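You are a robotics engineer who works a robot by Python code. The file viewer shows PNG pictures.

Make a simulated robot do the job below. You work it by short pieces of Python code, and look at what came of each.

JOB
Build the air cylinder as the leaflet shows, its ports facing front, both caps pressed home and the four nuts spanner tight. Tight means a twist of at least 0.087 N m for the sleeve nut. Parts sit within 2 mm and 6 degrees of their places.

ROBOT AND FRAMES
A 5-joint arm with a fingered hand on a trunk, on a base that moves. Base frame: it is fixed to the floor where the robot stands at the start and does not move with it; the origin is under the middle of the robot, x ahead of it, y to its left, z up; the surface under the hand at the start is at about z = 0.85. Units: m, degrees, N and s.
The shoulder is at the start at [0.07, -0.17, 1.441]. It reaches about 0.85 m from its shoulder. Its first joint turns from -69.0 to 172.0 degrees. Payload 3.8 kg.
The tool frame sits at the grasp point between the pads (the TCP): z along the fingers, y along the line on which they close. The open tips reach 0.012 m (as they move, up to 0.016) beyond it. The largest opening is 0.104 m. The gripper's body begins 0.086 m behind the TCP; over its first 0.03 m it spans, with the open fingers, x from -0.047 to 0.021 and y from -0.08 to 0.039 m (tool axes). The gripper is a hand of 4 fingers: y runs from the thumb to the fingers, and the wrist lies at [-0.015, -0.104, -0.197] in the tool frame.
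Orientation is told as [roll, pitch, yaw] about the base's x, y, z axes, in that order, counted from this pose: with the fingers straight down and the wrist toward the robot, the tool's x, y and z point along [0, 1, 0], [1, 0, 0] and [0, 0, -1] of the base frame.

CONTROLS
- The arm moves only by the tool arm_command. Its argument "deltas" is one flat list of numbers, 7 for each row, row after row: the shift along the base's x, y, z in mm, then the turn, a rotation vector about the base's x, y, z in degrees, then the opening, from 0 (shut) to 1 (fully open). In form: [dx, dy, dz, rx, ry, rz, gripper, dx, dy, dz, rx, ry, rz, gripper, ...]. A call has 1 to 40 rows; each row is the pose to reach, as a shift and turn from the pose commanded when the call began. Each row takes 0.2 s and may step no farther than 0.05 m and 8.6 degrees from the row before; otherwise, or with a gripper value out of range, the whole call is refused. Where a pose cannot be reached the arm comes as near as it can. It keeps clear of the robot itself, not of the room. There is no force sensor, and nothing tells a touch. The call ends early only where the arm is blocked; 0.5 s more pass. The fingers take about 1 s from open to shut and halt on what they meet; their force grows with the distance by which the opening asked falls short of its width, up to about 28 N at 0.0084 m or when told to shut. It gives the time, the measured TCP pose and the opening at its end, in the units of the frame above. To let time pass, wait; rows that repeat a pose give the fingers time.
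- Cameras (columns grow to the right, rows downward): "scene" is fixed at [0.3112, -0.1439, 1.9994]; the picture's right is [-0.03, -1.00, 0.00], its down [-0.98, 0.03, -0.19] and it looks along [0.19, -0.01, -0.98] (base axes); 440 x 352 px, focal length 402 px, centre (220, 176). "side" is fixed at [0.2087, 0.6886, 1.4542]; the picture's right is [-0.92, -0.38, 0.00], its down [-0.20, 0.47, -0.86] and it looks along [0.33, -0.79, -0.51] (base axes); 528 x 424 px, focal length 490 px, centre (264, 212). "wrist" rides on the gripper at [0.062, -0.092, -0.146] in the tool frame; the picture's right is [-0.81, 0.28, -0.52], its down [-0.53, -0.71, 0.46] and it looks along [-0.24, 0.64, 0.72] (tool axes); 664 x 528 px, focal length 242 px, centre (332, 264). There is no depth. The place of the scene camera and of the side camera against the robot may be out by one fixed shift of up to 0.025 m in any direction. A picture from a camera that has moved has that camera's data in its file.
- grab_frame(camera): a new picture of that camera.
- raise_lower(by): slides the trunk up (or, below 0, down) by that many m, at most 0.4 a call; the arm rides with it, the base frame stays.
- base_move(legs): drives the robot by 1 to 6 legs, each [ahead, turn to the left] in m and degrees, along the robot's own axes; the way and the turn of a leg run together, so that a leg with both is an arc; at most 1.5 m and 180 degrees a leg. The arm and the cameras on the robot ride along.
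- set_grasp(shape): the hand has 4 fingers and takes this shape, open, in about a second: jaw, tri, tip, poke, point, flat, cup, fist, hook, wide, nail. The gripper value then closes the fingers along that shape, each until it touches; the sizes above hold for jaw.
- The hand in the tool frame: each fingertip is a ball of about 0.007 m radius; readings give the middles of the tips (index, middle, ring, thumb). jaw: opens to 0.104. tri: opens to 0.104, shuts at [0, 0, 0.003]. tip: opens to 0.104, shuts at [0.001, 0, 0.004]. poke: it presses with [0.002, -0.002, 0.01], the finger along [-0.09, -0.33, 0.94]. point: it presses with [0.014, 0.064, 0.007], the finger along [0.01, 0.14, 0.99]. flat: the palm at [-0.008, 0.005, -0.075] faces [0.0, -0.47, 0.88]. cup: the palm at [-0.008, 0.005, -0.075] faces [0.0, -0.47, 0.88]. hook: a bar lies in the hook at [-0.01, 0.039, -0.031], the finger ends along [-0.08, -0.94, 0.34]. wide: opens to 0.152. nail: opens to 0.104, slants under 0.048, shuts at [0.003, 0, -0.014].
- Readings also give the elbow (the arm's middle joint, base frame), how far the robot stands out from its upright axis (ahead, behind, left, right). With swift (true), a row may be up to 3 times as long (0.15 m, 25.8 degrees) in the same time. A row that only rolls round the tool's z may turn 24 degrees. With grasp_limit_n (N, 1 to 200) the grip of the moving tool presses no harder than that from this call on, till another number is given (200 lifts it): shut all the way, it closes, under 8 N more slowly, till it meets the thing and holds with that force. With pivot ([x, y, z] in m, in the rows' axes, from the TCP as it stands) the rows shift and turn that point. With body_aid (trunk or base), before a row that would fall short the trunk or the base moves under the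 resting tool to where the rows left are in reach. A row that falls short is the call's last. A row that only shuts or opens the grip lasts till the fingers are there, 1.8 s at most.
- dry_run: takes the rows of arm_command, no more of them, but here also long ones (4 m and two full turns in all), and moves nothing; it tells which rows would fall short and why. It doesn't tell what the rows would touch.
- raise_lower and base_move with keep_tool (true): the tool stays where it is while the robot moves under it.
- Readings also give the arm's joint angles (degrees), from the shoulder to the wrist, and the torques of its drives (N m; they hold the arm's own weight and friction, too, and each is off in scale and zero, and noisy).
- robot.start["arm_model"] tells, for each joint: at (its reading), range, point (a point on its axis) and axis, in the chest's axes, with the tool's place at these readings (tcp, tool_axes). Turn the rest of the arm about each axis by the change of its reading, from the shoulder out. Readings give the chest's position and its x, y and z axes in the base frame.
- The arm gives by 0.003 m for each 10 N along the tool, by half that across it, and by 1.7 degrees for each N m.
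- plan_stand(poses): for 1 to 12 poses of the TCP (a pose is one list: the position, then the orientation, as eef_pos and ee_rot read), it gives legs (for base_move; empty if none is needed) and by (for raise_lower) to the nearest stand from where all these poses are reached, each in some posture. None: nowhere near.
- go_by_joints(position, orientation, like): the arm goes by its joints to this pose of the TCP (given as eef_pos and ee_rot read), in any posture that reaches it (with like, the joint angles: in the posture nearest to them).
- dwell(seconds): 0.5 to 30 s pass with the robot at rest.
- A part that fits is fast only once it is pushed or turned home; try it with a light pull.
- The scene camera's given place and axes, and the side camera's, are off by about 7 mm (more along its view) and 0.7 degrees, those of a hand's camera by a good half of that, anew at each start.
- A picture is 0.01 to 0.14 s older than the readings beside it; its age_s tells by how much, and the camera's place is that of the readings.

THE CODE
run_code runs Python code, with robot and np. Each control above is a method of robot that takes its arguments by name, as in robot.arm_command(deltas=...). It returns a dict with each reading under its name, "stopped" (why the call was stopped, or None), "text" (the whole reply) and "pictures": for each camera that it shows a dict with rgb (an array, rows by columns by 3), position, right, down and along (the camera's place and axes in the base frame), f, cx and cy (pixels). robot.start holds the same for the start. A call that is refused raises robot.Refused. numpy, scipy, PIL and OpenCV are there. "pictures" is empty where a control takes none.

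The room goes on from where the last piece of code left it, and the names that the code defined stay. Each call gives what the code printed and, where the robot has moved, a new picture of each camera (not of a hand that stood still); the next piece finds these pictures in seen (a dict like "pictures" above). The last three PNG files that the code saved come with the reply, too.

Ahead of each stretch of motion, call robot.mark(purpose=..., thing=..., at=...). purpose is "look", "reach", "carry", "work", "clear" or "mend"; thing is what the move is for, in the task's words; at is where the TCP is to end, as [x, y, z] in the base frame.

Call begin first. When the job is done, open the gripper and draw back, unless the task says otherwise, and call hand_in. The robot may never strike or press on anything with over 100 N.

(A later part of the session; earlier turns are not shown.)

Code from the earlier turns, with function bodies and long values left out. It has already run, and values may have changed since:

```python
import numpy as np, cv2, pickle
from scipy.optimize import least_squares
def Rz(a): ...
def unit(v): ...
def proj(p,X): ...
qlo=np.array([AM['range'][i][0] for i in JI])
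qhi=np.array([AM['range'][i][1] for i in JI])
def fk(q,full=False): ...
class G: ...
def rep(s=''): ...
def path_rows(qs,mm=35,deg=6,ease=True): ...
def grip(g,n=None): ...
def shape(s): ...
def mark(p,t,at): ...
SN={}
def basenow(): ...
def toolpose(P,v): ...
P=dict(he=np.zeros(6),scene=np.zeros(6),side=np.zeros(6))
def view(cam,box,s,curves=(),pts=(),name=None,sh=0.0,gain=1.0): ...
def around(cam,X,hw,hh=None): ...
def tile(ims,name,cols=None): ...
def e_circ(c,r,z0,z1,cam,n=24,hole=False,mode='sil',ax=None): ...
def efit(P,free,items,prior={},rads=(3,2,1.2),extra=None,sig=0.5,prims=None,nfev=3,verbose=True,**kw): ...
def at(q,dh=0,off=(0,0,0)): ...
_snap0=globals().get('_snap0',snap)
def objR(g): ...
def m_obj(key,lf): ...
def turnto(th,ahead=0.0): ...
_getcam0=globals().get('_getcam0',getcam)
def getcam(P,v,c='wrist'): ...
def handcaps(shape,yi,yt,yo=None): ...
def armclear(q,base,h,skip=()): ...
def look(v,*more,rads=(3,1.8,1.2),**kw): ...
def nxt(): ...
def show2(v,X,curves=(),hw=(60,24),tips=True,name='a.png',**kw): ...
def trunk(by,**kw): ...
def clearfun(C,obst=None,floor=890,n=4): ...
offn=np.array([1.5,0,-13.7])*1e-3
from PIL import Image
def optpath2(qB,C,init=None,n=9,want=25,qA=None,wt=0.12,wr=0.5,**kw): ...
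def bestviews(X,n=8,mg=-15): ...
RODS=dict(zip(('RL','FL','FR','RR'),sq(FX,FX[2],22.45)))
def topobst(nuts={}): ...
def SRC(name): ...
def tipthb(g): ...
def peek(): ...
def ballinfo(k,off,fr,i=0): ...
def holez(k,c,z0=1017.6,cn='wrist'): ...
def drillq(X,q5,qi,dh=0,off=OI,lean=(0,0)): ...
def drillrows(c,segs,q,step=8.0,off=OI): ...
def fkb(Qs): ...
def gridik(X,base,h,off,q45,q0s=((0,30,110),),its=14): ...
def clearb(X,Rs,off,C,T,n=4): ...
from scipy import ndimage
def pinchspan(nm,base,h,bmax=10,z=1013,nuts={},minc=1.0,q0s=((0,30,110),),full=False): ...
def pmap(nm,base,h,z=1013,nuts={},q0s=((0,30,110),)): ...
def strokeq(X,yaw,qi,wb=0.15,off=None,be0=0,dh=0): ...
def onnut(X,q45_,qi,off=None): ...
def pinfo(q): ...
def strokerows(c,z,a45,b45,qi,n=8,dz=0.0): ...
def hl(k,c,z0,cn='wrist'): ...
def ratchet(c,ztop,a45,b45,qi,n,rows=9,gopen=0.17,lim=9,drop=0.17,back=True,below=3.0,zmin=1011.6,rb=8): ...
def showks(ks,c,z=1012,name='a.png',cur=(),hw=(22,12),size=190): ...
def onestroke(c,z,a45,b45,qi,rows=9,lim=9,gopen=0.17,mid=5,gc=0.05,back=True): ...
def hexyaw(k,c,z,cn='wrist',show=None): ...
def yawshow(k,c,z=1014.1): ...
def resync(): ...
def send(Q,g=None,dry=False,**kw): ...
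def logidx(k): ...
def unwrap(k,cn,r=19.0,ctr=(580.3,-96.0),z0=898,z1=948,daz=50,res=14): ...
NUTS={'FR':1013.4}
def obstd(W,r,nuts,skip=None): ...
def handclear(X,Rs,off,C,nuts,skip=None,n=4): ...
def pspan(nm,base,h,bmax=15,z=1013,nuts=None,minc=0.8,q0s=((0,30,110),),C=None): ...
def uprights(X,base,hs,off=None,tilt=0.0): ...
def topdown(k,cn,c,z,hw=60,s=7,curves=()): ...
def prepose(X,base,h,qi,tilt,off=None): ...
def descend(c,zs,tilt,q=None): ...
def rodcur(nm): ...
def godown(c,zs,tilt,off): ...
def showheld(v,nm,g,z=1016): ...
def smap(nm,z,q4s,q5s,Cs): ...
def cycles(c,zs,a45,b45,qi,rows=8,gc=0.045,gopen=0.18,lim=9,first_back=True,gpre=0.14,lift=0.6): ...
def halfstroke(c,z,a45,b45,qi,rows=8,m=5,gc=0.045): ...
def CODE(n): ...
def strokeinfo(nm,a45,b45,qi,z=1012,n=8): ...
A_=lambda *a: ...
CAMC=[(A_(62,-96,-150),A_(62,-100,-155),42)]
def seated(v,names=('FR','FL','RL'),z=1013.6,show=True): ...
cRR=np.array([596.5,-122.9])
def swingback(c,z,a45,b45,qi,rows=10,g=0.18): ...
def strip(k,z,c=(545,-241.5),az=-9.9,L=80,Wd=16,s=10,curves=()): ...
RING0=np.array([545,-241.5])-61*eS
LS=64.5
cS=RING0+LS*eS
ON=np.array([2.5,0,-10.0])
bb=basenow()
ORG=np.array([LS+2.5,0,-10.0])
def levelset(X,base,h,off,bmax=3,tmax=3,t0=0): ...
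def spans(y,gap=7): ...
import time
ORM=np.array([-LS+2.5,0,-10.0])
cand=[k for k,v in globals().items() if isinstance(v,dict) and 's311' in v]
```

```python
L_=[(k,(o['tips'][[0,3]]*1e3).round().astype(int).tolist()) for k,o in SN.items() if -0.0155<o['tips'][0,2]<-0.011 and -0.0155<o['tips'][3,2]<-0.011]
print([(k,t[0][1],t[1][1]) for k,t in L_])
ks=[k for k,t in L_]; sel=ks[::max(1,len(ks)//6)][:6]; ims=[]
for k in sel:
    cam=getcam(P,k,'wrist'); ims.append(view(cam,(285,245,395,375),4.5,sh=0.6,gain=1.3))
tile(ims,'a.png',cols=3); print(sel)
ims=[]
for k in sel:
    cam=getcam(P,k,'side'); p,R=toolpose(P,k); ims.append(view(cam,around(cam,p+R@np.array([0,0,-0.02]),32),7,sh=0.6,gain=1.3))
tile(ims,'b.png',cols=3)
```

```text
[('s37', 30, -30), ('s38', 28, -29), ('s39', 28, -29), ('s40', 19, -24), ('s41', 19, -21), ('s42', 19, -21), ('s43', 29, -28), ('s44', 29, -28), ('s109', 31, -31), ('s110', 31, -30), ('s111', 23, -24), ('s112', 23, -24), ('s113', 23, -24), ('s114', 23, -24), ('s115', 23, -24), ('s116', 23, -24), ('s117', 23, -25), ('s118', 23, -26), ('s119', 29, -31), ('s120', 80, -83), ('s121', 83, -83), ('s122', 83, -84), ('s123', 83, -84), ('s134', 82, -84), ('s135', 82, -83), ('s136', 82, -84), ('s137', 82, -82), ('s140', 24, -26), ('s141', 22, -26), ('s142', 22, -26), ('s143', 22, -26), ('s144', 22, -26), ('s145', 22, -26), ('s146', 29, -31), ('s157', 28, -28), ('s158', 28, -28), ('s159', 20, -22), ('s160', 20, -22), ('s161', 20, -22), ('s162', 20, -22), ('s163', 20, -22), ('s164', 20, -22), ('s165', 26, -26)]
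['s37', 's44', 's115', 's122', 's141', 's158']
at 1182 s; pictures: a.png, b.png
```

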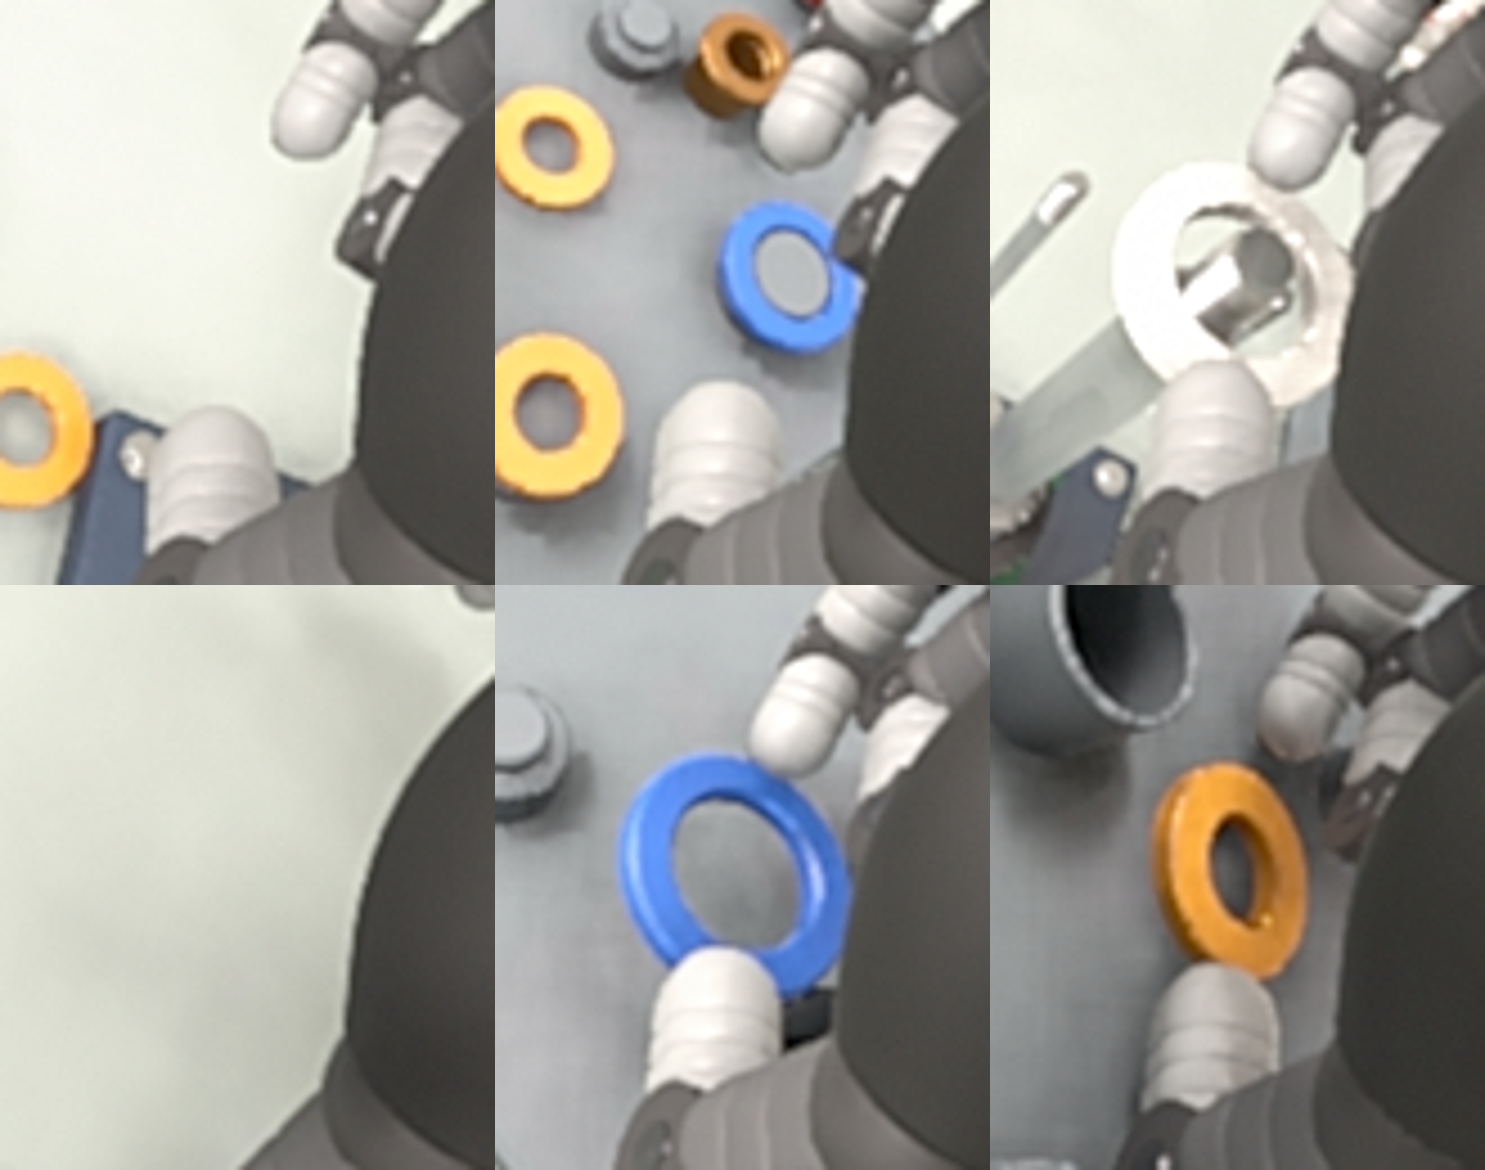

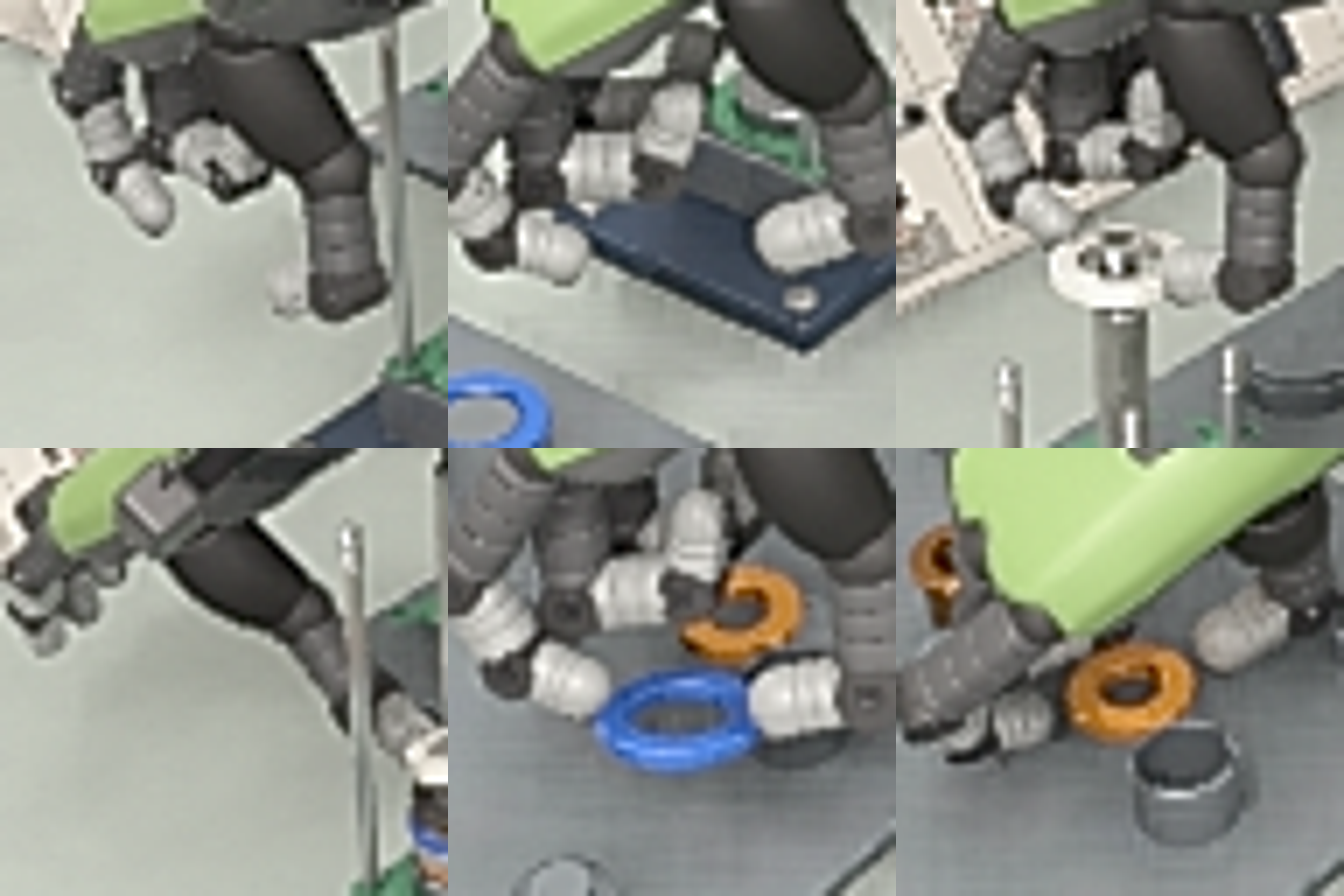

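```python
QQ2=np.array([(a,b) for a in np.arange(-50,75,2.5) for b in np.arange(20,130,2.5)])
def levelset2(X,base,h,off,bmax=4,tmax=4,QQ_=None,q0=(-50,85,90)):
    Qs,ok,Rs=gridik(np.array(X,float),base,h,off,QQ2 if QQ_ is None else QQ_,q0s=(q0,),its=18)[0]
    be=np.degrees(np.arcsin(Rs[:,2,1])); ya=np.degrees(np.arctan2(Rs[:,1,1],Rs[:,0,1])); ti=np.degrees(np.arctan2(Rs[:,2,0],-Rs[:,2,2]))
    m=ok&(np.abs(be)<bmax)&(np.abs(ti)<tmax); return Qs[m],Rs[m],ya[m],be[m],ti[m]
for h in (1.4845,1.47,1.455,1.44,1.425,1.41,1.395,1.38,1.36):
    row={}
    for nm in RODS:
        r=levelset2(np.r_[RODS[nm],1009],bb,h,ORG); row[nm]=(spans(r[2],9),r[0][np.argmax(r[2])].round().astype(int).tolist() if len(r[2]) else None)
    print(h,row)
```

```text
1.4845 {'RL': ([], None), 'FL': ([], None), 'FR': ([(17, 26)], [-46, 69, 106, -28, 78]), 'RR': ([], None)}
1.47 {'RL': ([], None), 'FL': ([], None), 'FR': ([(28, 40)], [-48, 77, 102, -15, 75]), 'RR': ([], None)}
1.455 {'RL': ([], None), 'FL': ([], None), 'FR': ([(0, 8), (40, 50)], [-51, 84, 99, -5, 75]), 'RR': ([(5, 31)], [-49, 83, 99, -18, 88])}
1.44 {'RL': ([], None), 'FL': ([(18, 18)], [-64, 107, 115, -40, 125]), 'FR': ([(51, 63)], [-51, 90, 96, 5, 70]), 'RR': ([(-6, -6), (38, 45)], [-50, 88, 94, -2, 82])}
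1.425 {'RL': ([(9, 35)], [-58, 105, 101, -18, 108]), 'FL': ([(7, 17), (40, 46)], [-50, 91, 106, -15, 85]), 'FR': ([(60, 71)], [-53, 96, 94, 12, 70]), 'RR': ([(48, 56)], [-50, 91, 90, 8, 78])}
1.41 {'RL': ([(37, 46)], [-55, 104, 97, -5, 98]), 'FL': ([(51, 60)], [-55, 105, 100, 0, 88]), 'FR': ([(70, 83)], [-54, 102, 92, 20, 65]), 'RR': ([(54, 65)], [-51, 97, 88, 15, 75])}
1.395 {'RL': ([], None), 'FL': ([], None), 'FR': ([(87, 87)], [-52, 101, 89, 28, 62]), 'RR': ([(70, 70)], [-50, 97, 85, 22, 72])}
1.38 {'RL': ([], None), 'FL': ([], None), 'FR': ([], None), 'RR': ([], None)}
1.36 {'RL': ([(66, 77)], [-52, 111, 87, 22, 80]), 'FL': ([], None), 'FR': ([], None), 'RR': ([(87, 93)], [-54, 110, 80, 38, 65])}
at 1182 s; pictures: none, as the robot has not moved
```

```python
src='''
def l_span(P,cam,v,parts='rso'):
    """origin in the middle of the ring, x toward the open end"""
    Ro,Ri,tr,Lo,Rop,to,w0,w1,w2,rs=P['d_sp']; c=cam['position']*1e3; o=[]
    def cut(E,cx,lo,hi,c0=0):
        a=(np.degrees(np.arctan2(E[2][:,1],E[2][:,0]))-c0+180)%360-180; return (E[0],E[1],E[2],E[3]&(np.abs(a)>lo)&(np.abs(a)<hi))
    if 'r' in parts:
        o.append((cut(e_circ((0,0),Ro,-tr/2,tr/2,cam,32),0,50,181),None)); o.append((e_circ((0,0),Ro-0.25,-tr/2,tr/2-0.2,cam,24,False,'near'),None)); o.append((e_circ((0,0),Ri,-tr/2,tr/2,cam,24,True,'top'),None))
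    if 's' in parts:
        xs=np.linspace(15,98,30); w=np.interp(xs,[15,61,98],[w0,w1,w2]); d=unit(np.array([c[1],c[2]]))
        for s in (1,-1):
            n=s*np.array([d[1],-d[0]]); o.append(((np.c_[xs,s*(w-rs)+rs*n[0],0*xs+rs*n[1]],np.tile([1.,0,0],(30,1)),np.tile([0,n[0],n[1]],(30,1)),np.ones(30,bool)),None))
    if 'o' in parts:
        E=e_circ((Lo,0.7),Rop,-to/2,to/2,cam,36); E=cut(E,0,52,125,c0=10); o.append((E,None))
    return o
def spcurves(g,col=(255,0,255),ph=None):
    Ro,Ri,tr,Lo,Rop,to,w0,w1,w2,rs=P['d_sp']; xs=np.array([8,15,61,98,111.]); w=np.interp(xs,[15,61,98],[w0,w1,w2])
    L=[circ0((0,0),Ro,tr/2,32),circ0((0,0),Ro,-tr/2,32),circ0((0,0),Ri,tr/2,24),np.c_[xs,w,0*xs],np.c_[xs,-w,0*xs],circ0((Lo,0.7),Rop,to/2,32)]
    return [((g[:3]+l@objR(g).T)*1e-3,col) for l in L]
'''
open('lib63.py','w').write(src); exec(src)
P['d_sp']=np.array([8,5.6,6.9,121.3,11.25,4.5,5.15,5.5,6.0,1.6]); P['span']=np.r_[RING0,862.25,-9.9,0.1,0.56]
VS=['s311','s310','s312','s220','s219','s221','s14','s9','s92','s179','s16']
sd=efit(P,['span','d_sp'],[(k,'wrist',m_obj('span',l_span)) for k in VS],prior={'span':(P['span'].copy(),[2,2,1,2,1,1]),'d_sp':(P['d_sp'].copy(),[1,1,1,2,1,1,1,1,1,.3])},rads=(2.5,1.5,1.0))
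print(P['span'].round(2),sd['span'].round(2)); print(P['d_sp'].round(2),sd['d_sp'].round(2))
g=P['span']; Rr=objR(g); ims=[]
for k in ('s220','s219','s221','s311','s310','s312','s319','s14'):
    cam=getcam(P,k); aa=np.radians(np.arange(0,360,3.)); rr=np.arange(4.4,7.0,0.05)
    X=g[:3]+np.stack([rr[:,None]*np.cos(aa),rr[:,None]*np.sin(aa),np.full((len(rr),len(aa)),P['d_sp'][2]/2)],-1)@Rr.T
    a=ndimage.map_coordinates(cam['rgb'].astype(float).mean(2),(proj(cam,X.reshape(-1,3)*1e-3)-0.5)[:,::-1].T,order=3).reshape(len(rr),-1)
    prof=a[(rr>5.2)&(rr<6.1)].mean(0); sgn=np.sign(a[-5:].mean()-a[:5].mean())
    print(k,sgn,[(m,round(abs((prof*np.exp(-1j*m*aa)).mean()),1),round(np.degrees(-np.angle((-sgn*prof*np.exp(-1j*m*aa)).mean()))/m,1)) for m in (6,10,11,12,13,14)])
    gx=np.arange(-10,10,0.05); X=g[:3]+np.stack([np.broadcast_to(gx,(400,400)),np.broadcast_to(-gx[:,None],(400,400)),np.full((400,400),P['d_sp'][2]/2)],-1)@Rr.T
    u=(proj(cam,X.reshape(-1,3)*1e-3)-0.5).reshape(400,400,2).astype(np.float32); ims.append(Image.fromarray(cv2.remap(cam['rgb'],u[...,0],u[...,1],cv2.INTER_LANCZOS4)))
tile(ims,'a.png',cols=4)
```

```text
n 1270 med|r| 0.33
[ 484.99 -231.16  862.71  -10.28    1.44    0.16] [0.02 0.02 0.05 0.02 0.24 0.06]
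[  8.06   5.38   6.34 120.71  11.09   1.89   4.77   4.92   5.82   0.28] [0.02 0.02 0.1  0.16 0.11 0.37 0.04 0.04 0.05 0.16]
s220 1.0 [(6, np.float64(0.7), np.float64(-14.2)), (10, np.float64(0.3), np.float64(15.6)), (11, np.float64(0.5), np.float64(1.9)), (12, np.float64(2.2), np.float64(0.8)), (13, np.float64(1.0), np.float64(8.7)), (14, np.float64(0.5), np.float64(11.7))]
s219 1.0 [(6, np.float64(0.2), np.float64(21.9)), (10, np.float64(0.4), np.float64(17.1)), (11, np.float64(0.4), np.float64(-11.6)), (12, np.float64(1.4), np.float64(0.6)), (13, np.float64(0.3), np.float64(1.2)), (14, np.float64(0.4), np.float64(8.8))]
s221 1.0 [(6, np.float64(1.5), np.float64(0.5)), (10, np.float64(0.2), np.float64(-1.6)), (11, np.float64(0.4), np.float64(-7.9)), (12, np.float64(1.7), np.float64(1.1)), (13, np.float64(0.9), np.float64(2.7)), (14, np.float64(0.4), np.float64(9.1))]
s311 -1.0 [(6, np.float64(0.8), np.float64(-20.4)), (10, np.float64(0.1), np.float64(-14.3)), (11, np.float64(0.1), np.float64(6.0)), (12, np.float64(0.1), np.float64(-2.2)), (13, np.float64(0.1), np.float64(6.2)), (14, np.float64(0.0), np.float64(-3.2))]
s310 1.0 [(6, np.float64(0.4), np.float64(27.5)), (10, np.float64(0.2), np.float64(-11.5)), (11, np.float64(0.2), np.float64(-0.2)), (12, np.float64(0.4), np.float64(0.4)), (13, np.float64(0.1), np.float64(-3.6)), (14, np.float64(0.2), np.float64(-11.5))]
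s312 1.0 [(6, np.float64(0.3), np.float64(13.6)), (10, np.float64(0.6), np.float64(11.6)), (11, np.float64(0.1), np.float64(-15.4)), (12, np.float64(0.6), np.float64(0.1)), (13, np.float64(0.1), np.float64(6.0)), (14, np.float64(0.2), np.float64(-0.3))]
s319 1.0 [(6, np.float64(5.7), np.float64(-6.5)), (10, np.float64(0.2), np.float64(-1.1)), (11, np.float64(0.9), np.float64(-15.4)), (12, np.float64(2.4), np.float64(1.6)), (13, np.float64(0.2), np.float64(4.1)), (14, np.float64(1.2), np.float64(-9.9))]
s14 1.0 [(6, np.float64(0.0), np.float64(11.9)), (10, np.float64(0.2), np.float64(12.9)), (11, np.float64(0.2), np.float64(-10.0)), (12, np.float64(0.3), np.float64(1.2)), (13, np.float64(0.2), np.float64(12.3)), (14, np.float64(0.1), np.float64(-1.5))]
at 1182 s; pictures: a.png
```

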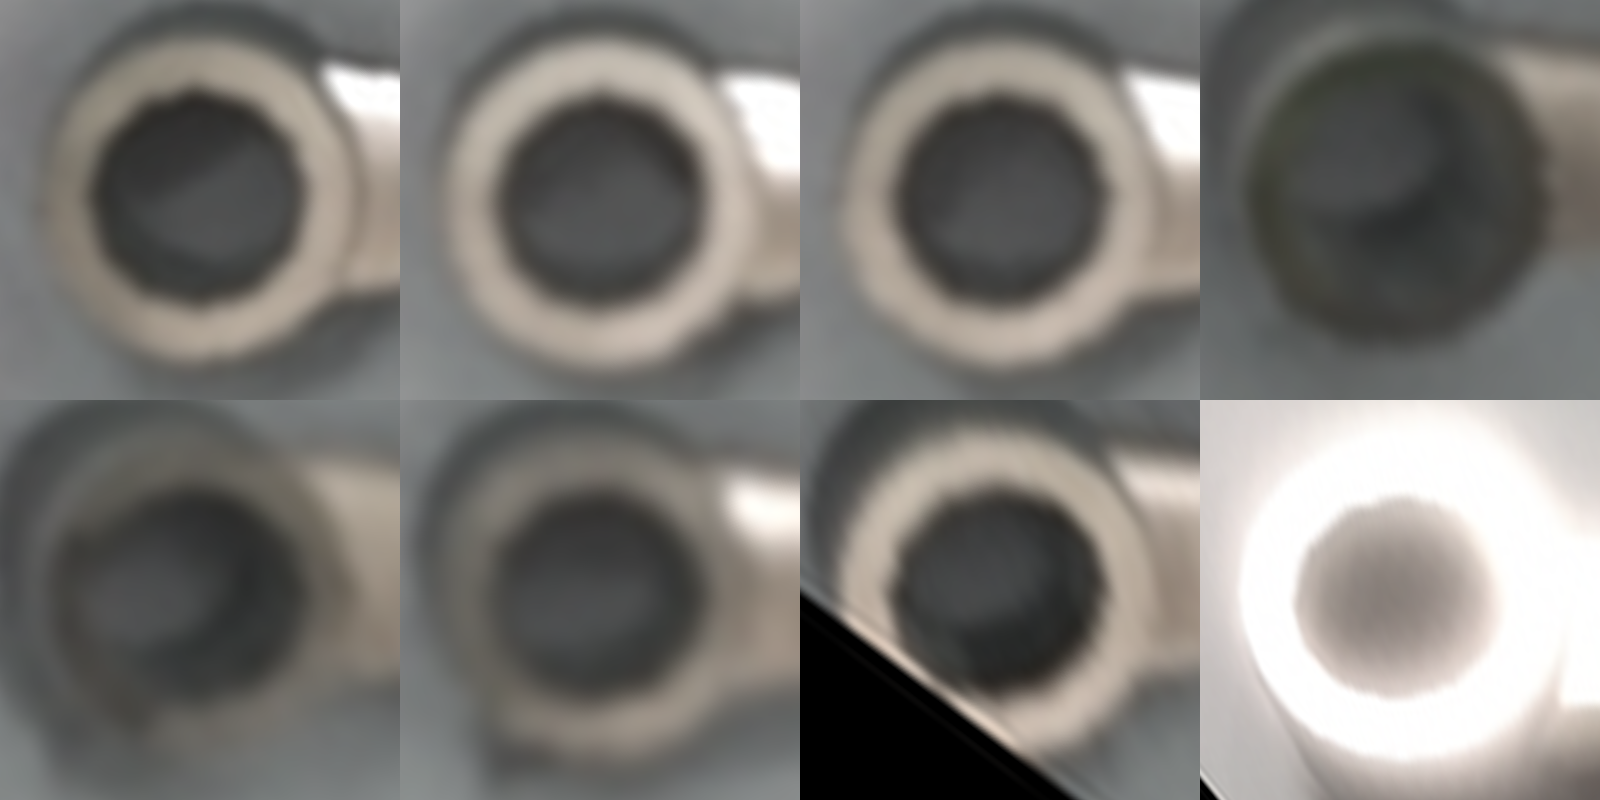

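```python
cam=getcam(P,'s319'); i1=view(cam,(330,345,420,445),9,sh=0.7).rotate(90,expand=True)
cam=getcam(P,'s311'); i2=view(cam,(280,0,420,125),6.5,sh=0.7).rotate(45,expand=False)
tile([i1,i2],'a.png')
print([f for f in __import__('os').listdir('.') if 'leaf' in f.lower()])
print(bestviews([815,-275,880],10))
```

```text
[]
[(0.255, 's4'), (0.26, 's183'), (0.26, 's184'), (0.275, 's185'), (0.281, 's311'), (0.288, 's182'), (0.302, 's135'), (0.302, 's136'), (0.302, 's137'), (0.329, 's32')]
at 1182 s; pictures: a.png
```

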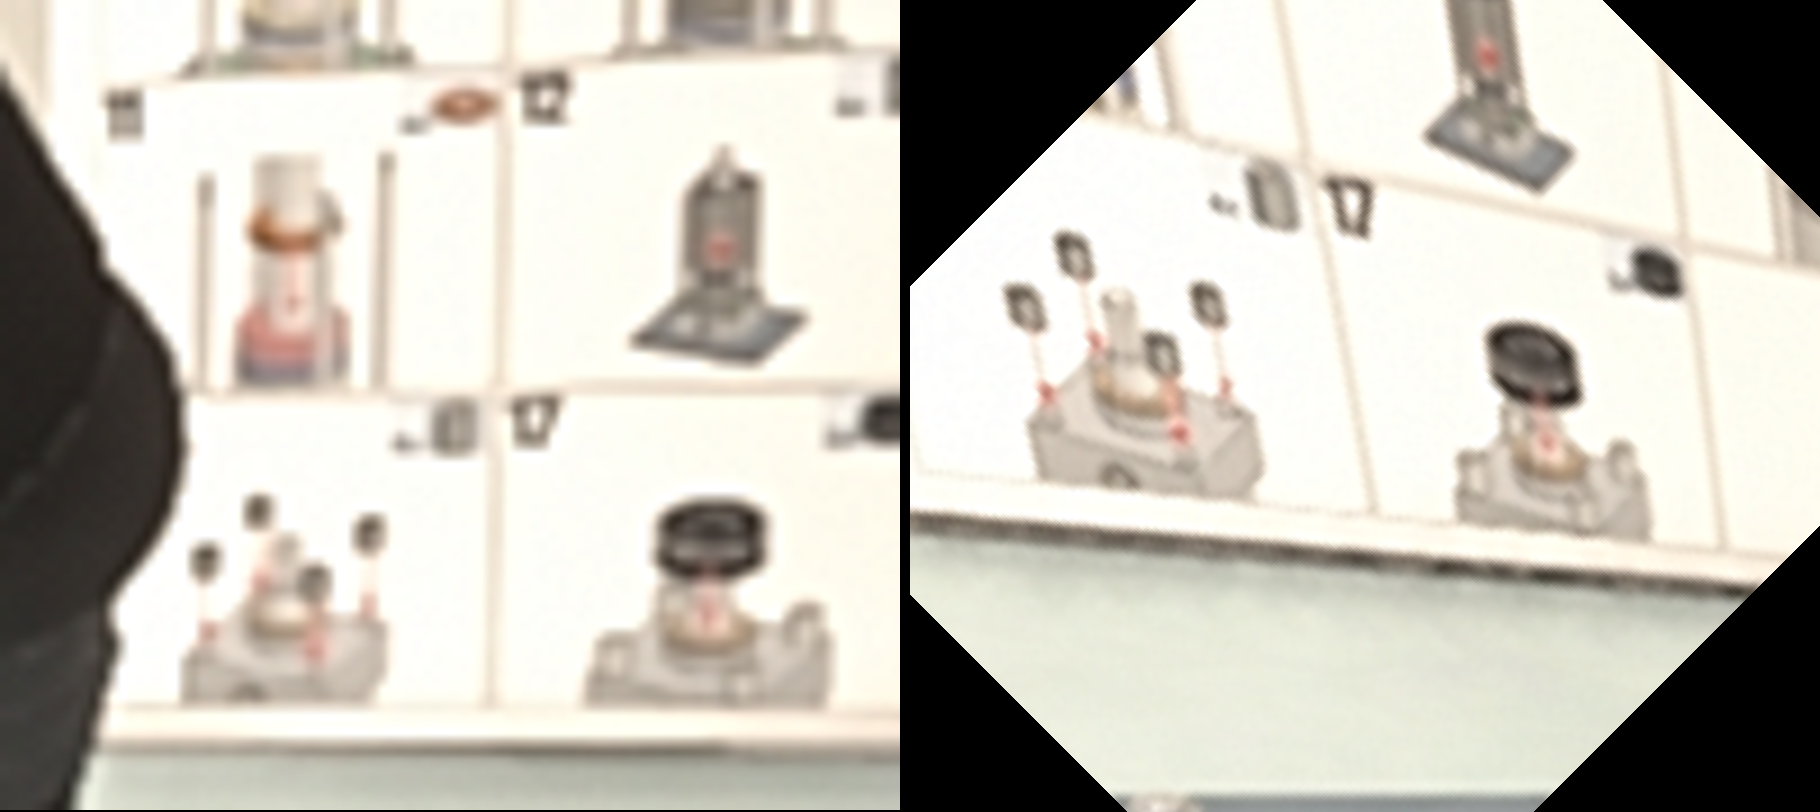

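```python
def toolR(psi,be=0,ti=0):
    y=np.array([np.cos(np.radians(psi)),np.sin(np.radians(psi)),0]); x=np.array([-y[1],y[0],0]); return np.c_[x,y,np.cross(x,y)]
def angs(R): return np.degrees([np.arctan2(R[1,1],R[0,1]),np.arcsin(R[2,1]),np.arctan2(R[2,0],-R[2,2])])
def wpose(q,base,h):
    p,R=fk(q); cR=Rz(base[2]); return (cR@p+[base[0],base[1],h]+G.dp)*1e3,G.dR@cR@R
def spik(X,psi,base,h,qi,off,w=(1,1,0.5),t0=0):
    """tool point off at X, yaw psi; the least roll and pitch"""
    def f(q):
        p,R=wpose(q,base,h); a=angs(R); return np.r_[10*(p+R@off-X),w[0]*3*((a[0]-psi+180)%360-180),w[1]*a[1],w[2]*(a[2]-t0)]
    s=least_squares(f,np.clip(qi,qlo+2.1,qhi-2.1),bounds=(qlo+2,qhi-2),max_nfev=40); p,R=wpose(s.x,base,h); return s.x,angs(R),np.linalg.norm(p+R@off-X)
OOP=np.array([59,0,-9.3]); seeds=[np.array(x,float) for x in ([-20,40,115,-90,90],[-50,90,95,0,80],[-40,60,110,-45,75])]
def beststroke(nm,psi0,off,ths,hs,dpsi=18,top=3):
    out=[]
    for th in ths:
        b=np.array([bb[0],bb[1],th])
        for h in hs:
            for s0 in seeds:
                q,a,e=spik(np.r_[RODS[nm],1008.5],psi0,b,h,s0,off)
                if e>0.3 or max(abs(a[1]),abs(a[2])/2,abs(a[0]-psi0))>7: continue
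                q2,a2,e2=spik(np.r_[RODS[nm],1008.5],psi0-dpsi,b,h,q,off)
                if e2<0.3: out.append((round(max(1.5*abs(a[1]),0.75*abs(a[2]),abs(a2[1]),abs(a2[2])/2,abs(a2[0]-psi0+dpsi)),1),th,h,q.round().astype(int).tolist(),a.round().tolist(),a2.round().tolist(),round(np.abs(q2-q).max())))
    out.sort(); 
    res=[]
    for o in out:
        if not any(o[1:3]==r[1:3] for r in res): res.append(o)
    return res[:top]
t0=time.time()
for nm,ps in (('FR',(-2,)),('RR',(-2,58,-62)),('RL',(58,)),('FL',(-62,))):
    for p_ in ps:
        print(nm,p_)
        for r in beststroke(nm,p_,OOP,(40,46) if nm!='FL' else (40,43,46,49),(1.4845,1.46,1.44,1.42,1.40,1.38)): print('   ',r)
print(time.time()-t0)
```

```text
FR -2
    (np.float64(1.2), 46, 1.4845, [-55, 72, 115, -54, 111], [-2.0, -1.0, -1.0], [-20.0, 1.0, 2.0], 15)
    (np.float64(2.8), 40, 1.46, [-48, 69, 117, -52, 104], [-2.0, 2.0, 3.0], [-20.0, 3.0, 2.0], 23)
    (np.float64(3.6), 40, 1.44, [-62, 94, 122, -55, 130], [-2.0, 0.0, 0.0], [-20.0, 4.0, 5.0], 33)
RR -2
    (np.float64(2.9), 46, 1.4845, [-54, 75, 107, -44, 115], [-2.0, 1.0, 2.0], [-20.0, 3.0, 6.0], 15)
    (np.float64(5.2), 40, 1.44, [-60, 94, 114, -47, 130], [-2.0, 2.0, 2.0], [-20.0, 4.0, 10.0], 27)
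    (np.float64(5.8), 40, 1.46, [-45, 70, 109, -42, 106], [-2.0, 4.0, 7.0], [-20.0, 5.0, 6.0], 24)
RR 58
    (np.float64(4.6), 46, 1.46, [-53, 86, 85, 10, 75], [58.0, 0.0, -2.0], [40.0, -1.0, 9.0], 18)
    (np.float64(5.2), 40, 1.42, [-53, 96, 90, 9, 81], [58.0, -0.0, -2.0], [40.0, -0.0, 10.0], 16)
    (np.float64(8.2), 46, 1.4845, [-49, 78, 90, -1, 62], [58.0, 3.0, -11.0], [40.0, 1.0, -2.0], 20)
RR -62
    (np.float64(3.7), 40, 1.4845, [-12, 34, 109, -106, 107], [-62.0, -2.0, -1.0], [-80.0, -4.0, 3.0], 15)
    (np.float64(4.1), 40, 1.46, [-13, 36, 114, -110, 107], [-62.0, -0.0, 0.0], [-80.0, -4.0, 8.0], 18)
    (np.float64(4.7), 46, 1.4845, [-22, 40, 112, -103, 120], [-62.0, 3.0, 4.0], [-80.0, 2.0, 6.0], 11)
RL 58
    (np.float64(3.8), 46, 1.44, [-52, 92, 92, 2, 80], [58.0, 0.0, -5.0], [40.0, -1.0, 8.0], 18)
    (np.float64(4.2), 40, 1.4, [-52, 104, 97, -1, 86], [58.0, -1.0, -6.0], [40.0, 0.0, 7.0], 16)
    (np.float64(7.9), 40, 1.38, [-51, 104, 91, 12, 91], [58.0, 0.0, 3.0], [40.0, 0.0, 16.0], 15)
FL -62
    (np.float64(4.6), 49, 1.4845, [-22, 35, 117, -107, 122], [-62.0, -2.0, 4.0], [-80.0, -5.0, 9.0], 15)
    (np.float64(6.7), 49, 1.46, [-21, 36, 120, -113, 121], [-62.0, 0.0, 3.0], [-80.0, -6.0, 13.0], 20)
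    (np.float64(7.1), 46, 1.4845, [-15, 32, 114, -113, 112], [-62.0, -3.0, -2.0], [-80.0, -7.0, 7.0], 20)
26.297807216644287
at 1182 s; pictures: none, as the robot has not moved
```

```python
ORG=np.array([LS+2.5,0,-9.3])
for nm,ps in (('FR',(13,-17,-47)),('RR',(13,-17,-47)),('RL',(13,43)),('FL',(-47,))):
    for p_ in ps:
        print(nm,p_)
        for r in beststroke(nm,p_,ORG,(40,44),(1.4845,1.46,1.44,1.42,1.40),top=2): print('   ',r)
for th in (32,36,40,44,47):
    b=np.array([bb[0],bb[1],th]); o=[]
    for h in (1.4845,1.46,1.44,1.42,1.40,1.38):
        q,a,e=spik(np.r_[cS,862.2],-100.3,b,h,np.array([-6,30,69,-84,125.]),np.array([2.5,0,-9.3]),w=(1,1,1))
        if e<0.3: o.append((round(np.hypot(a[1],a[2]),1),h,q.round().astype(int).tolist(),a.round().tolist(),armclear(q,b,h)))
    print(th,sorted(o)[:1])
```

```text
FR 13
    (np.float64(1.9), 40, 1.46, [-55, 84, 114, -42, 105], [13.0, -1.0, -3.0], [-5.0, 2.0, 3.0], 14)
    (np.float64(3.4), 44, 1.4845, [-56, 79, 111, -42, 102], [13.0, -2.0, -5.0], [-5.0, 0.0, 0.0], 12)
FR -17
    (np.float64(1.5), 44, 1.4845, [-46, 59, 118, -66, 108], [-17.0, 1.0, 1.0], [-35.0, 1.0, 1.0], 19)
    (np.float64(2.1), 40, 1.4845, [-38, 52, 118, -68, 95], [-17.0, 1.0, 1.0], [-35.0, -1.0, -0.0], 19)
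FR -47
    (np.float64(0.7), 44, 1.4845, [-31, 41, 120, -96, 111], [-47.0, 0.0, 1.0], [-65.0, -1.0, -1.0], 16)
    (np.float64(2.9), 44, 1.46, [-32, 44, 125, -99, 114], [-47.0, 2.0, 2.0], [-65.0, 0.0, 2.0], 14)
RR 13
    (np.float64(1.8), 44, 1.4845, [-52, 77, 101, -29, 102], [13.0, 0.0, 0.0], [-5.0, 2.0, 4.0], 15)
    (np.float64(4.3), 40, 1.46, [-49, 78, 104, -29, 101], [13.0, 3.0, 3.0], [-5.0, 3.0, 7.0], 15)
RR -17
    (np.float64(4.2), 44, 1.4845, [-45, 63, 110, -56, 113], [-17.0, 3.0, 5.0], [-35.0, 4.0, 4.0], 22)
    (np.float64(5.4), 44, 1.46, [-55, 76, 113, -54, 130], [-17.0, 2.0, 7.0], [-35.0, 4.0, 8.0], 22)
RR -47
    (np.float64(1.6), 40, 1.4845, [-21, 40, 113, -94, 101], [-47.0, 1.0, 0.0], [-65.0, -2.0, -1.0], 14)
    (np.float64(3.7), 40, 1.46, [-21, 42, 117, -98, 102], [-47.0, 2.0, 1.0], [-65.0, -0.0, -0.0], 14)
RL 13
    (np.float64(6.3), 44, 1.44, [-56, 92, 113, -48, 114], [13.0, 4.0, -7.0], [-5.0, 1.0, 4.0], 29)
    (np.float64(6.5), 44, 1.46, [-46, 74, 104, -31, 100], [13.0, 4.0, 4.0], [-5.0, 4.0, 8.0], 16)
RL 43
    (np.float64(5.1), 44, 1.44, [-53, 92, 96, -10, 91], [43.0, 0.0, -3.0], [25.0, -2.0, 10.0], 18)
    (np.float64(9.0), 40, 1.4, [-52, 99, 95, 1, 99], [43.0, 0.0, 4.0], [25.0, -1.0, 18.0], 14)
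FL -47
    (np.float64(4.9), 44, 1.44, [-21, 39, 125, -109, 104], [-47.0, -0.0, -0.0], [-65.0, -5.0, 7.0], 17)
    (np.float64(5.0), 44, 1.46, [-21, 37, 122, -106, 103], [-47.0, -2.0, -1.0], [-65.0, -5.0, 4.0], 14)
32 [(np.float64(0.1), 1.4, [1, 29, 82, -107, 126], [-100.0, -0.0, -0.0], (-32, 'fore', 'cage'))]
36 [(np.float64(0.6), 1.46, [0, 28, 69, -95, 130], [-100.0, 1.0, 0.0], (-34, 'fore', 'cage'))]
40 [(np.float64(3.0), 1.4845, [-1, 28, 62, -90, 134], [-100.0, 3.0, 1.0], (-38, 'fore', 'cage'))]
44 [(np.float64(7.0), 1.4845, [-4, 30, 62, -90, 138], [-100.0, 6.0, 3.0], (-41, 'fore', 'cage'))]
47 [(np.float64(10.0), 1.4845, [-6, 31, 62, -90, 142], [-100.0, 9.0, 5.0], (-40, 'fore', 'cage'))]
at 1182 s; pictures: none, as the robot has not moved
```

```python
t0=time.time()
for th in (40,43,46):
    for nm,p_,hs in (('FR',-17,(1.4845,1.47)),('FR',-47,(1.4845,1.47)),('RR',-47,(1.4845,)),('RR',13,(1.4845,1.47,1.455)),('RL',43,(1.46,1.45,1.44,1.43,1.42,1.41)),('FL',-47,(1.4845,1.47,1.455,1.44,1.425))):
        r=beststroke(nm,p_,ORG,(th,),hs,top=1)
        if r: r=r[0]; print(th,nm,p_,r[0],r[2:],armclear(np.array(r[3],float),np.array([bb[0],bb[1],th]),r[2]))
        else: print(th,nm,p_,None)
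print(time.time()-t0); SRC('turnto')
```

```text
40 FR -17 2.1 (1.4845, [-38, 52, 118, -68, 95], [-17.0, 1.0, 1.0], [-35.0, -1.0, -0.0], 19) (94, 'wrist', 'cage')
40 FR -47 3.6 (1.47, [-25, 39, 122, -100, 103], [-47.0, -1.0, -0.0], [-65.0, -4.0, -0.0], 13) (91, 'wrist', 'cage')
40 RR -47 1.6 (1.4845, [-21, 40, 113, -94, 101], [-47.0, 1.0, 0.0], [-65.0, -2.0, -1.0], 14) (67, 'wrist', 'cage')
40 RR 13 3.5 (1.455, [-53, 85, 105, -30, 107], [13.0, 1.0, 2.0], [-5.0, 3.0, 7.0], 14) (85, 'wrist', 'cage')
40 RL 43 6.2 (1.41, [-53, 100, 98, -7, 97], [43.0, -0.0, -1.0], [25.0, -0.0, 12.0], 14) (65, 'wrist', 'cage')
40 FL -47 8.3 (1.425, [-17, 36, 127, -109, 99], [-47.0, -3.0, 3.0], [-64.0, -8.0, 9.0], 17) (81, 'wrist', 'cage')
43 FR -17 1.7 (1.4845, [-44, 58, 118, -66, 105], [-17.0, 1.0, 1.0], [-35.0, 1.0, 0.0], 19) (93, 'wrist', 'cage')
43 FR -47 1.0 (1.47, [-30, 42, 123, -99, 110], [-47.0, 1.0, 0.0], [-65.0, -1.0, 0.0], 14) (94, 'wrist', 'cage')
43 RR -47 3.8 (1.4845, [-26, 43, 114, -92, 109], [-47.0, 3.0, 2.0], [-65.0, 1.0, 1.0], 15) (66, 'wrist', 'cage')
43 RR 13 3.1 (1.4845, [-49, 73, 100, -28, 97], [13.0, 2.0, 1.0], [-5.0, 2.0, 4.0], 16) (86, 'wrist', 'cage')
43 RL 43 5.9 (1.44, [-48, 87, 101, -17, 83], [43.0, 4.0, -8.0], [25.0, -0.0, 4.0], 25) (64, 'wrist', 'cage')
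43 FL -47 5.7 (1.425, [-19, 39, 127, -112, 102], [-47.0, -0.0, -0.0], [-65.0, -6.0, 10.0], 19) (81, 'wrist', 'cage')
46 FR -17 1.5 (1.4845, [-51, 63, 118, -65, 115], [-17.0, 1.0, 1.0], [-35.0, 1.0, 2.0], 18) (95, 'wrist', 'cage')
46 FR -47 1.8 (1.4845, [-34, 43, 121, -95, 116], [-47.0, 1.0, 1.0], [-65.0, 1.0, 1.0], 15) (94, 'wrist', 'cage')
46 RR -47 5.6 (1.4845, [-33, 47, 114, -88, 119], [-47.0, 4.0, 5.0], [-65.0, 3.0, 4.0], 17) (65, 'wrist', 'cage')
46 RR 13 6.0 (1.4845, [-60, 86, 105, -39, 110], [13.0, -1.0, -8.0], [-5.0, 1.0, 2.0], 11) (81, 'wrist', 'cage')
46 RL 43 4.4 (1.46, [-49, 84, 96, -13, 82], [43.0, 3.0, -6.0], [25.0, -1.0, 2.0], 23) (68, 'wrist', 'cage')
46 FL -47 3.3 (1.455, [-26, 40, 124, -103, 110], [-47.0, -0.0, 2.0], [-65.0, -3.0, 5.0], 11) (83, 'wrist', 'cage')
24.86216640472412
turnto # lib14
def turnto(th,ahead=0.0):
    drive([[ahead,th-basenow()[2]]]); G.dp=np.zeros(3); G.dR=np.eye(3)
at 1182 s; pictures: none, as the robot has not moved
```

```python
gs=P['span']; eS=objR(gs)[:,0]; cS=(gs[:3]+LS*eS)[:2]; psiS=gs[3]+90; print(cS,psiS)
b43=np.array([bb[0],bb[1],43.5]); G.dp=np.array([-0.3,-0.5,2.0])*1e-3; G.dR=np.eye(3); ONB=offn*1e3
for h in (1.355,1.35,1.345,1.34):
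    print(h,spik(np.r_[cS,865.4],psiS,b43,h,np.array([-61,79,79,31,51.]),ONB,w=(1,1,1)))
hS=1.346; qS=spik(np.r_[cS,865.4],psiS,b43,hS,np.array([-61,79,79,31,51.]),ONB,w=(1,1,1))[0]; print(qS,armclear(qS,b43,hS),armclear(qS,basenow(),1.4845),at(qS)*1e3)
q1=onnut(np.r_[cRR[0]+1,cRR[1]-3,1032],G.q[3:],G.q)
C2b=handcaps('tip',18,-18); OBS=[tuple(o) for o in topobst(NUTS)]+[(580.3,-95.8,42,1002.5)]
W=optpath2(qS,C2b+CAMC,want=28,n=9,qA=q1,floor=900,obst=OBS); Qr=path_rows([q1]+W); cf=clearfun(C2b,OBS,floor=880)
for q in Qr: print(q.round(),(at(q)*1e3).round(),pinfo(q).round(),round(cf(q).min()),armclear(q,basenow(),G.h))
```

```text
[ 548.4551 -242.6693] 79.71904472527144
1.355 (array([-61.0884,  78.6412,  81.0003,  26.9106,  45.8918]), array([79.4583, -0.6851, -4.1166]), np.float64(0.021115051484168687))
1.35 (array([-61.7484,  79.9855,  80.0848,  29.3943,  48.1346]), array([79.5953, -0.471 , -1.9929]), np.float64(0.009971356488062936))
1.345 (array([-62.1632,  80.9721,  79.0264,  32.0744,  50.0172]), array([79.7182, -0.0041, -0.0141]), np.float64(6.803213513266637e-05))
1.34 (array([-62.3984,  81.6958,  77.9149,  34.7997,  51.6043]), array([79.8289,  0.6185,  1.8106]), np.float64(0.008421346755036942))
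[-62.0967  80.7989  79.2446  31.531   49.6667] (87, 'wrist', 'table') (183, 'wrist', 'cage') [ 536.1942 -273.6596  990.2125]
[-14.  41. 112. -86.  70.] [ 597. -122. 1030.] [-17.   3.  -6.] 5 (78, 'wrist', 'cage')
[-18.  45. 115. -84.  71.] [ 597. -139. 1039.] [-13.   5.  -8.] 19 (86, 'wrist', 'cage')
[-23.  49. 116. -78.  71.] [ 596. -149. 1039.] [-7.  6. -9.] 24 (86, 'wrist', 'cage')
[-28.  53. 116. -71.  71.] [ 594. -160. 1035.] [ -1.   7. -11.] 28 (85, 'wrist', 'cage')
[-32.  57. 115. -65.  72.] [ 592. -168. 1030.] [  5.   7. -12.] 32 (85, 'wrist', 'cage')
[-36.  60. 114. -57.  72.] [ 590. -175. 1022.] [ 11.   6. -12.] 36 (85, 'wrist', 'cage')
[-40.  63. 112. -50.  72.] [ 587. -181. 1014.] [ 16.   5. -12.] 36 (85, 'wrist', 'cage')
[-43.  66. 109. -42.  71.] [ 585. -188. 1005.] [ 22.   3. -12.] 34 (87, 'wrist', 'cage')
[-46.  68. 107. -34.  70.] [ 582. -194.  998.] [ 28.   2. -11.] 33 (90, 'wrist', 'cage')
[-48.  70. 104. -26.  69.] [ 579. -201.  991.] [ 34.   1. -10.] 33 (96, 'wrist', 'cage')
[-50.  72. 101. -18.  67.] [ 575. -209.  986.] [40. -0. -9.] 34 (103, 'wrist', 'cage')
[-52.  74.  97. -10.  65.] [ 571. -217.  982.] [46. -1. -8.] 39 (112, 'wrist', 'cage')
[-54.  76.  94.  -2.  63.] [ 566. -226.  980.] [51. -1. -6.] 46 (123, 'wrist', 'cage')
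[-56.  77.  90.   6.  60.] [ 560. -236.  979.] [57. -2. -5.] 55 (135, 'wrist', 'cage')
[-58.  78.  87.  14.  57.] [ 553. -247.  981.] [63. -2. -3.] 66 (149, 'wrist', 'cage')
[-60.  79.  84.  22.  54.] [ 546. -258.  984.] [69. -1. -2.] 79 (163, 'wrist', 'cage')
[-61.  80.  81.  28.  51.] [ 539. -269.  988.] [74. -0. -1.] 92 (177, 'wrist', 'cage')
[-62.  81.  79.  32.  50.] [ 536. -274.  990.] [76. -0. -0.] 99 (183, 'wrist', 'cage')
at 1182 s; pictures: none, as the robot has not moved
```

```python
mark('reach','spanner',np.r_[cS,865]*1e-3)
send(Qr[:7],[0.13,0.18]+[0.2]*5,grasp_limit_n=200); k=peek(); rep()
print(hexyaw(k,cRR,1013.6),hl(k,cRR,1013.6),holez(k,cRR,1013.6)); seated(k,names=('FR','FL','RL','RR'))
```

```text
n 191 med|r| 0.11
s321 [-0.14 -0.98 -0.32 -0.19  0.01 -0.01] +- [0.17 0.1  0.16 0.04 0.06 0.04]
 t1184.2 p [ 0.5889 -0.1809  1.0151] rpy [-12.2  -4.7  16.8] w0.0197 h1.4845 base [ 0.0333 -0.0248 40.3   ] | meas-model mm [1.3 0.  3.5] deg [-0.1 -0.   0.3]
(np.float64(20.0), np.float64(-0.3), np.float64(-0.3), 263) 1014.29 (np.float64(1013.9999999999964), -0.32493585923362517)
nutx [ 552.95 -111.86 1013.59    9.64   -0.02   -0.02] score 0.44 +- [0.11 0.07 0.1  2.85 0.1  0.1 ]
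FR [-0.09  0.25]
nutx [ 564.1   -68.21 1013.59    9.66   -0.     -0.02] score 0.59 +- [0.12 0.08 0.1  1.96 0.1  0.1 ]
FL [0.15 0.35]
nutx [ 607.87  -79.53 1013.6    13.34   -0.01   -0.02] score 0.39 +- [0.19 0.12 0.1  4.33 0.1  0.1 ]
RL [ 0.37 -0.05]
nutx [ 596.72 -122.97 1013.59   27.1    -0.     -0.01] score 0.59 +- [0.17 0.08 0.1  2.16 0.1  0.1 ]
RR [0.14 0.06]
at 1184 s; pictures: scene, wrist, side, b.png
```

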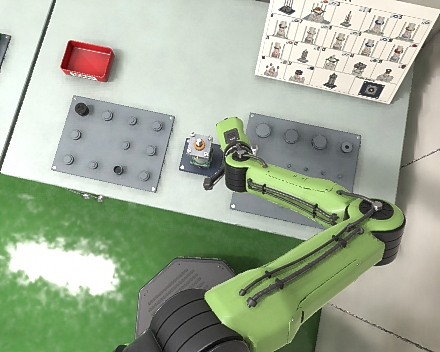

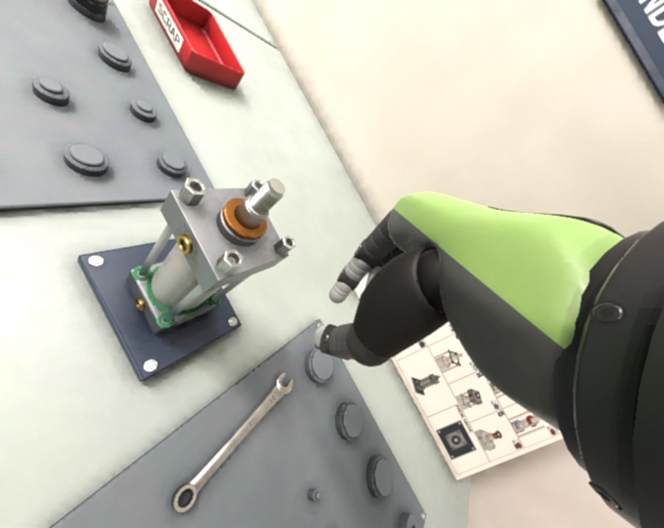

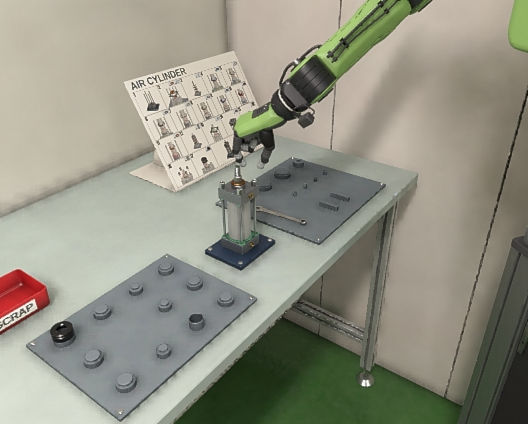

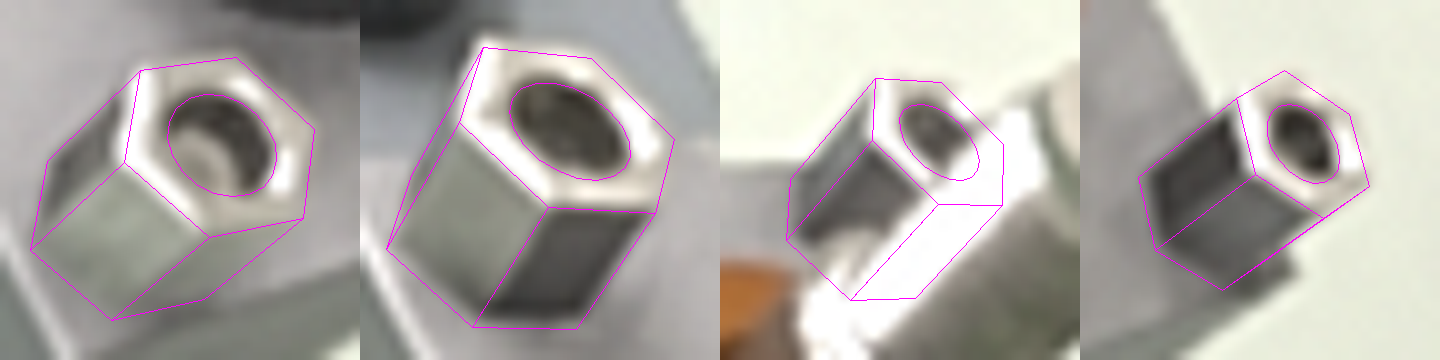

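```python
send(Qr[7:],list(np.linspace(0.25,0.6,len(Qr)-7))); turnto(43.5); shape('nail'); rep(); print(basenow())
G.dp=np.array([-0.3,-0.5,2.0])*1e-3
trunk(hS+0.036-G.hc); grip(0.23); v=look(nxt(),rads=(8,5,3,1.8,1.2)); print(at(G.q,0,offn)*1e3,pinfo(G.q),G.tips*1e3,G.w)
P['span2']=P['span'].copy(); sd=efit(P,['span2'],[(v,'wrist',m_obj('span2',lambda P,c,v:l_span(P,c,v,'rs')))],prior={'span2':(P['span'].copy(),[2,2,0.2,2,0.2,0.2])},rads=(2.5,1.5,1.0)); print(P['span2'].round(2),P['span'].round(2))
show2(v,np.r_[cS+[-25,4],865],spcurves(P['span2']),hw=(110,45))
```

```text
t1188.8 p [ 0.5526 -0.2424  0.993 ] rpy [-1.   0.  79.8] w0.0998 h1.4845 base [ 0.0341 -0.0262 43.5   ] | meas-model mm [2.2 0.5 4.8] deg [ 0.  -0.6  0.1]
[ 0.0319 -0.0279 43.515 ]
n 188 med|r| 0.10
s322 [-0.58 -0.08  0.17  0.05  0.13  0.07] +- [0.08 0.12 0.1  0.02 0.04 0.02]
corr mm [ 1.45 -0.67  3.99] deg [ 0.05 -0.39  0.3 ]
[ 549.6369 -242.9546  903.3799] [80.0006  0.0036 -0.7776] [[  1.8  19.3 -13.9]
 [ -8.5  -2.9 -46.8]
 [-25.3  -6.9 -54.7]
 [  1.8 -20.1 -15. ]] 0.0251
n 86 med|r| 0.26
[ 484.91 -231.13  862.69  -10.67    1.42    0.16] [ 484.99 -231.16  862.71  -10.28    1.44    0.16]
at 1193 s; pictures: scene, wrist, side, a.png
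```

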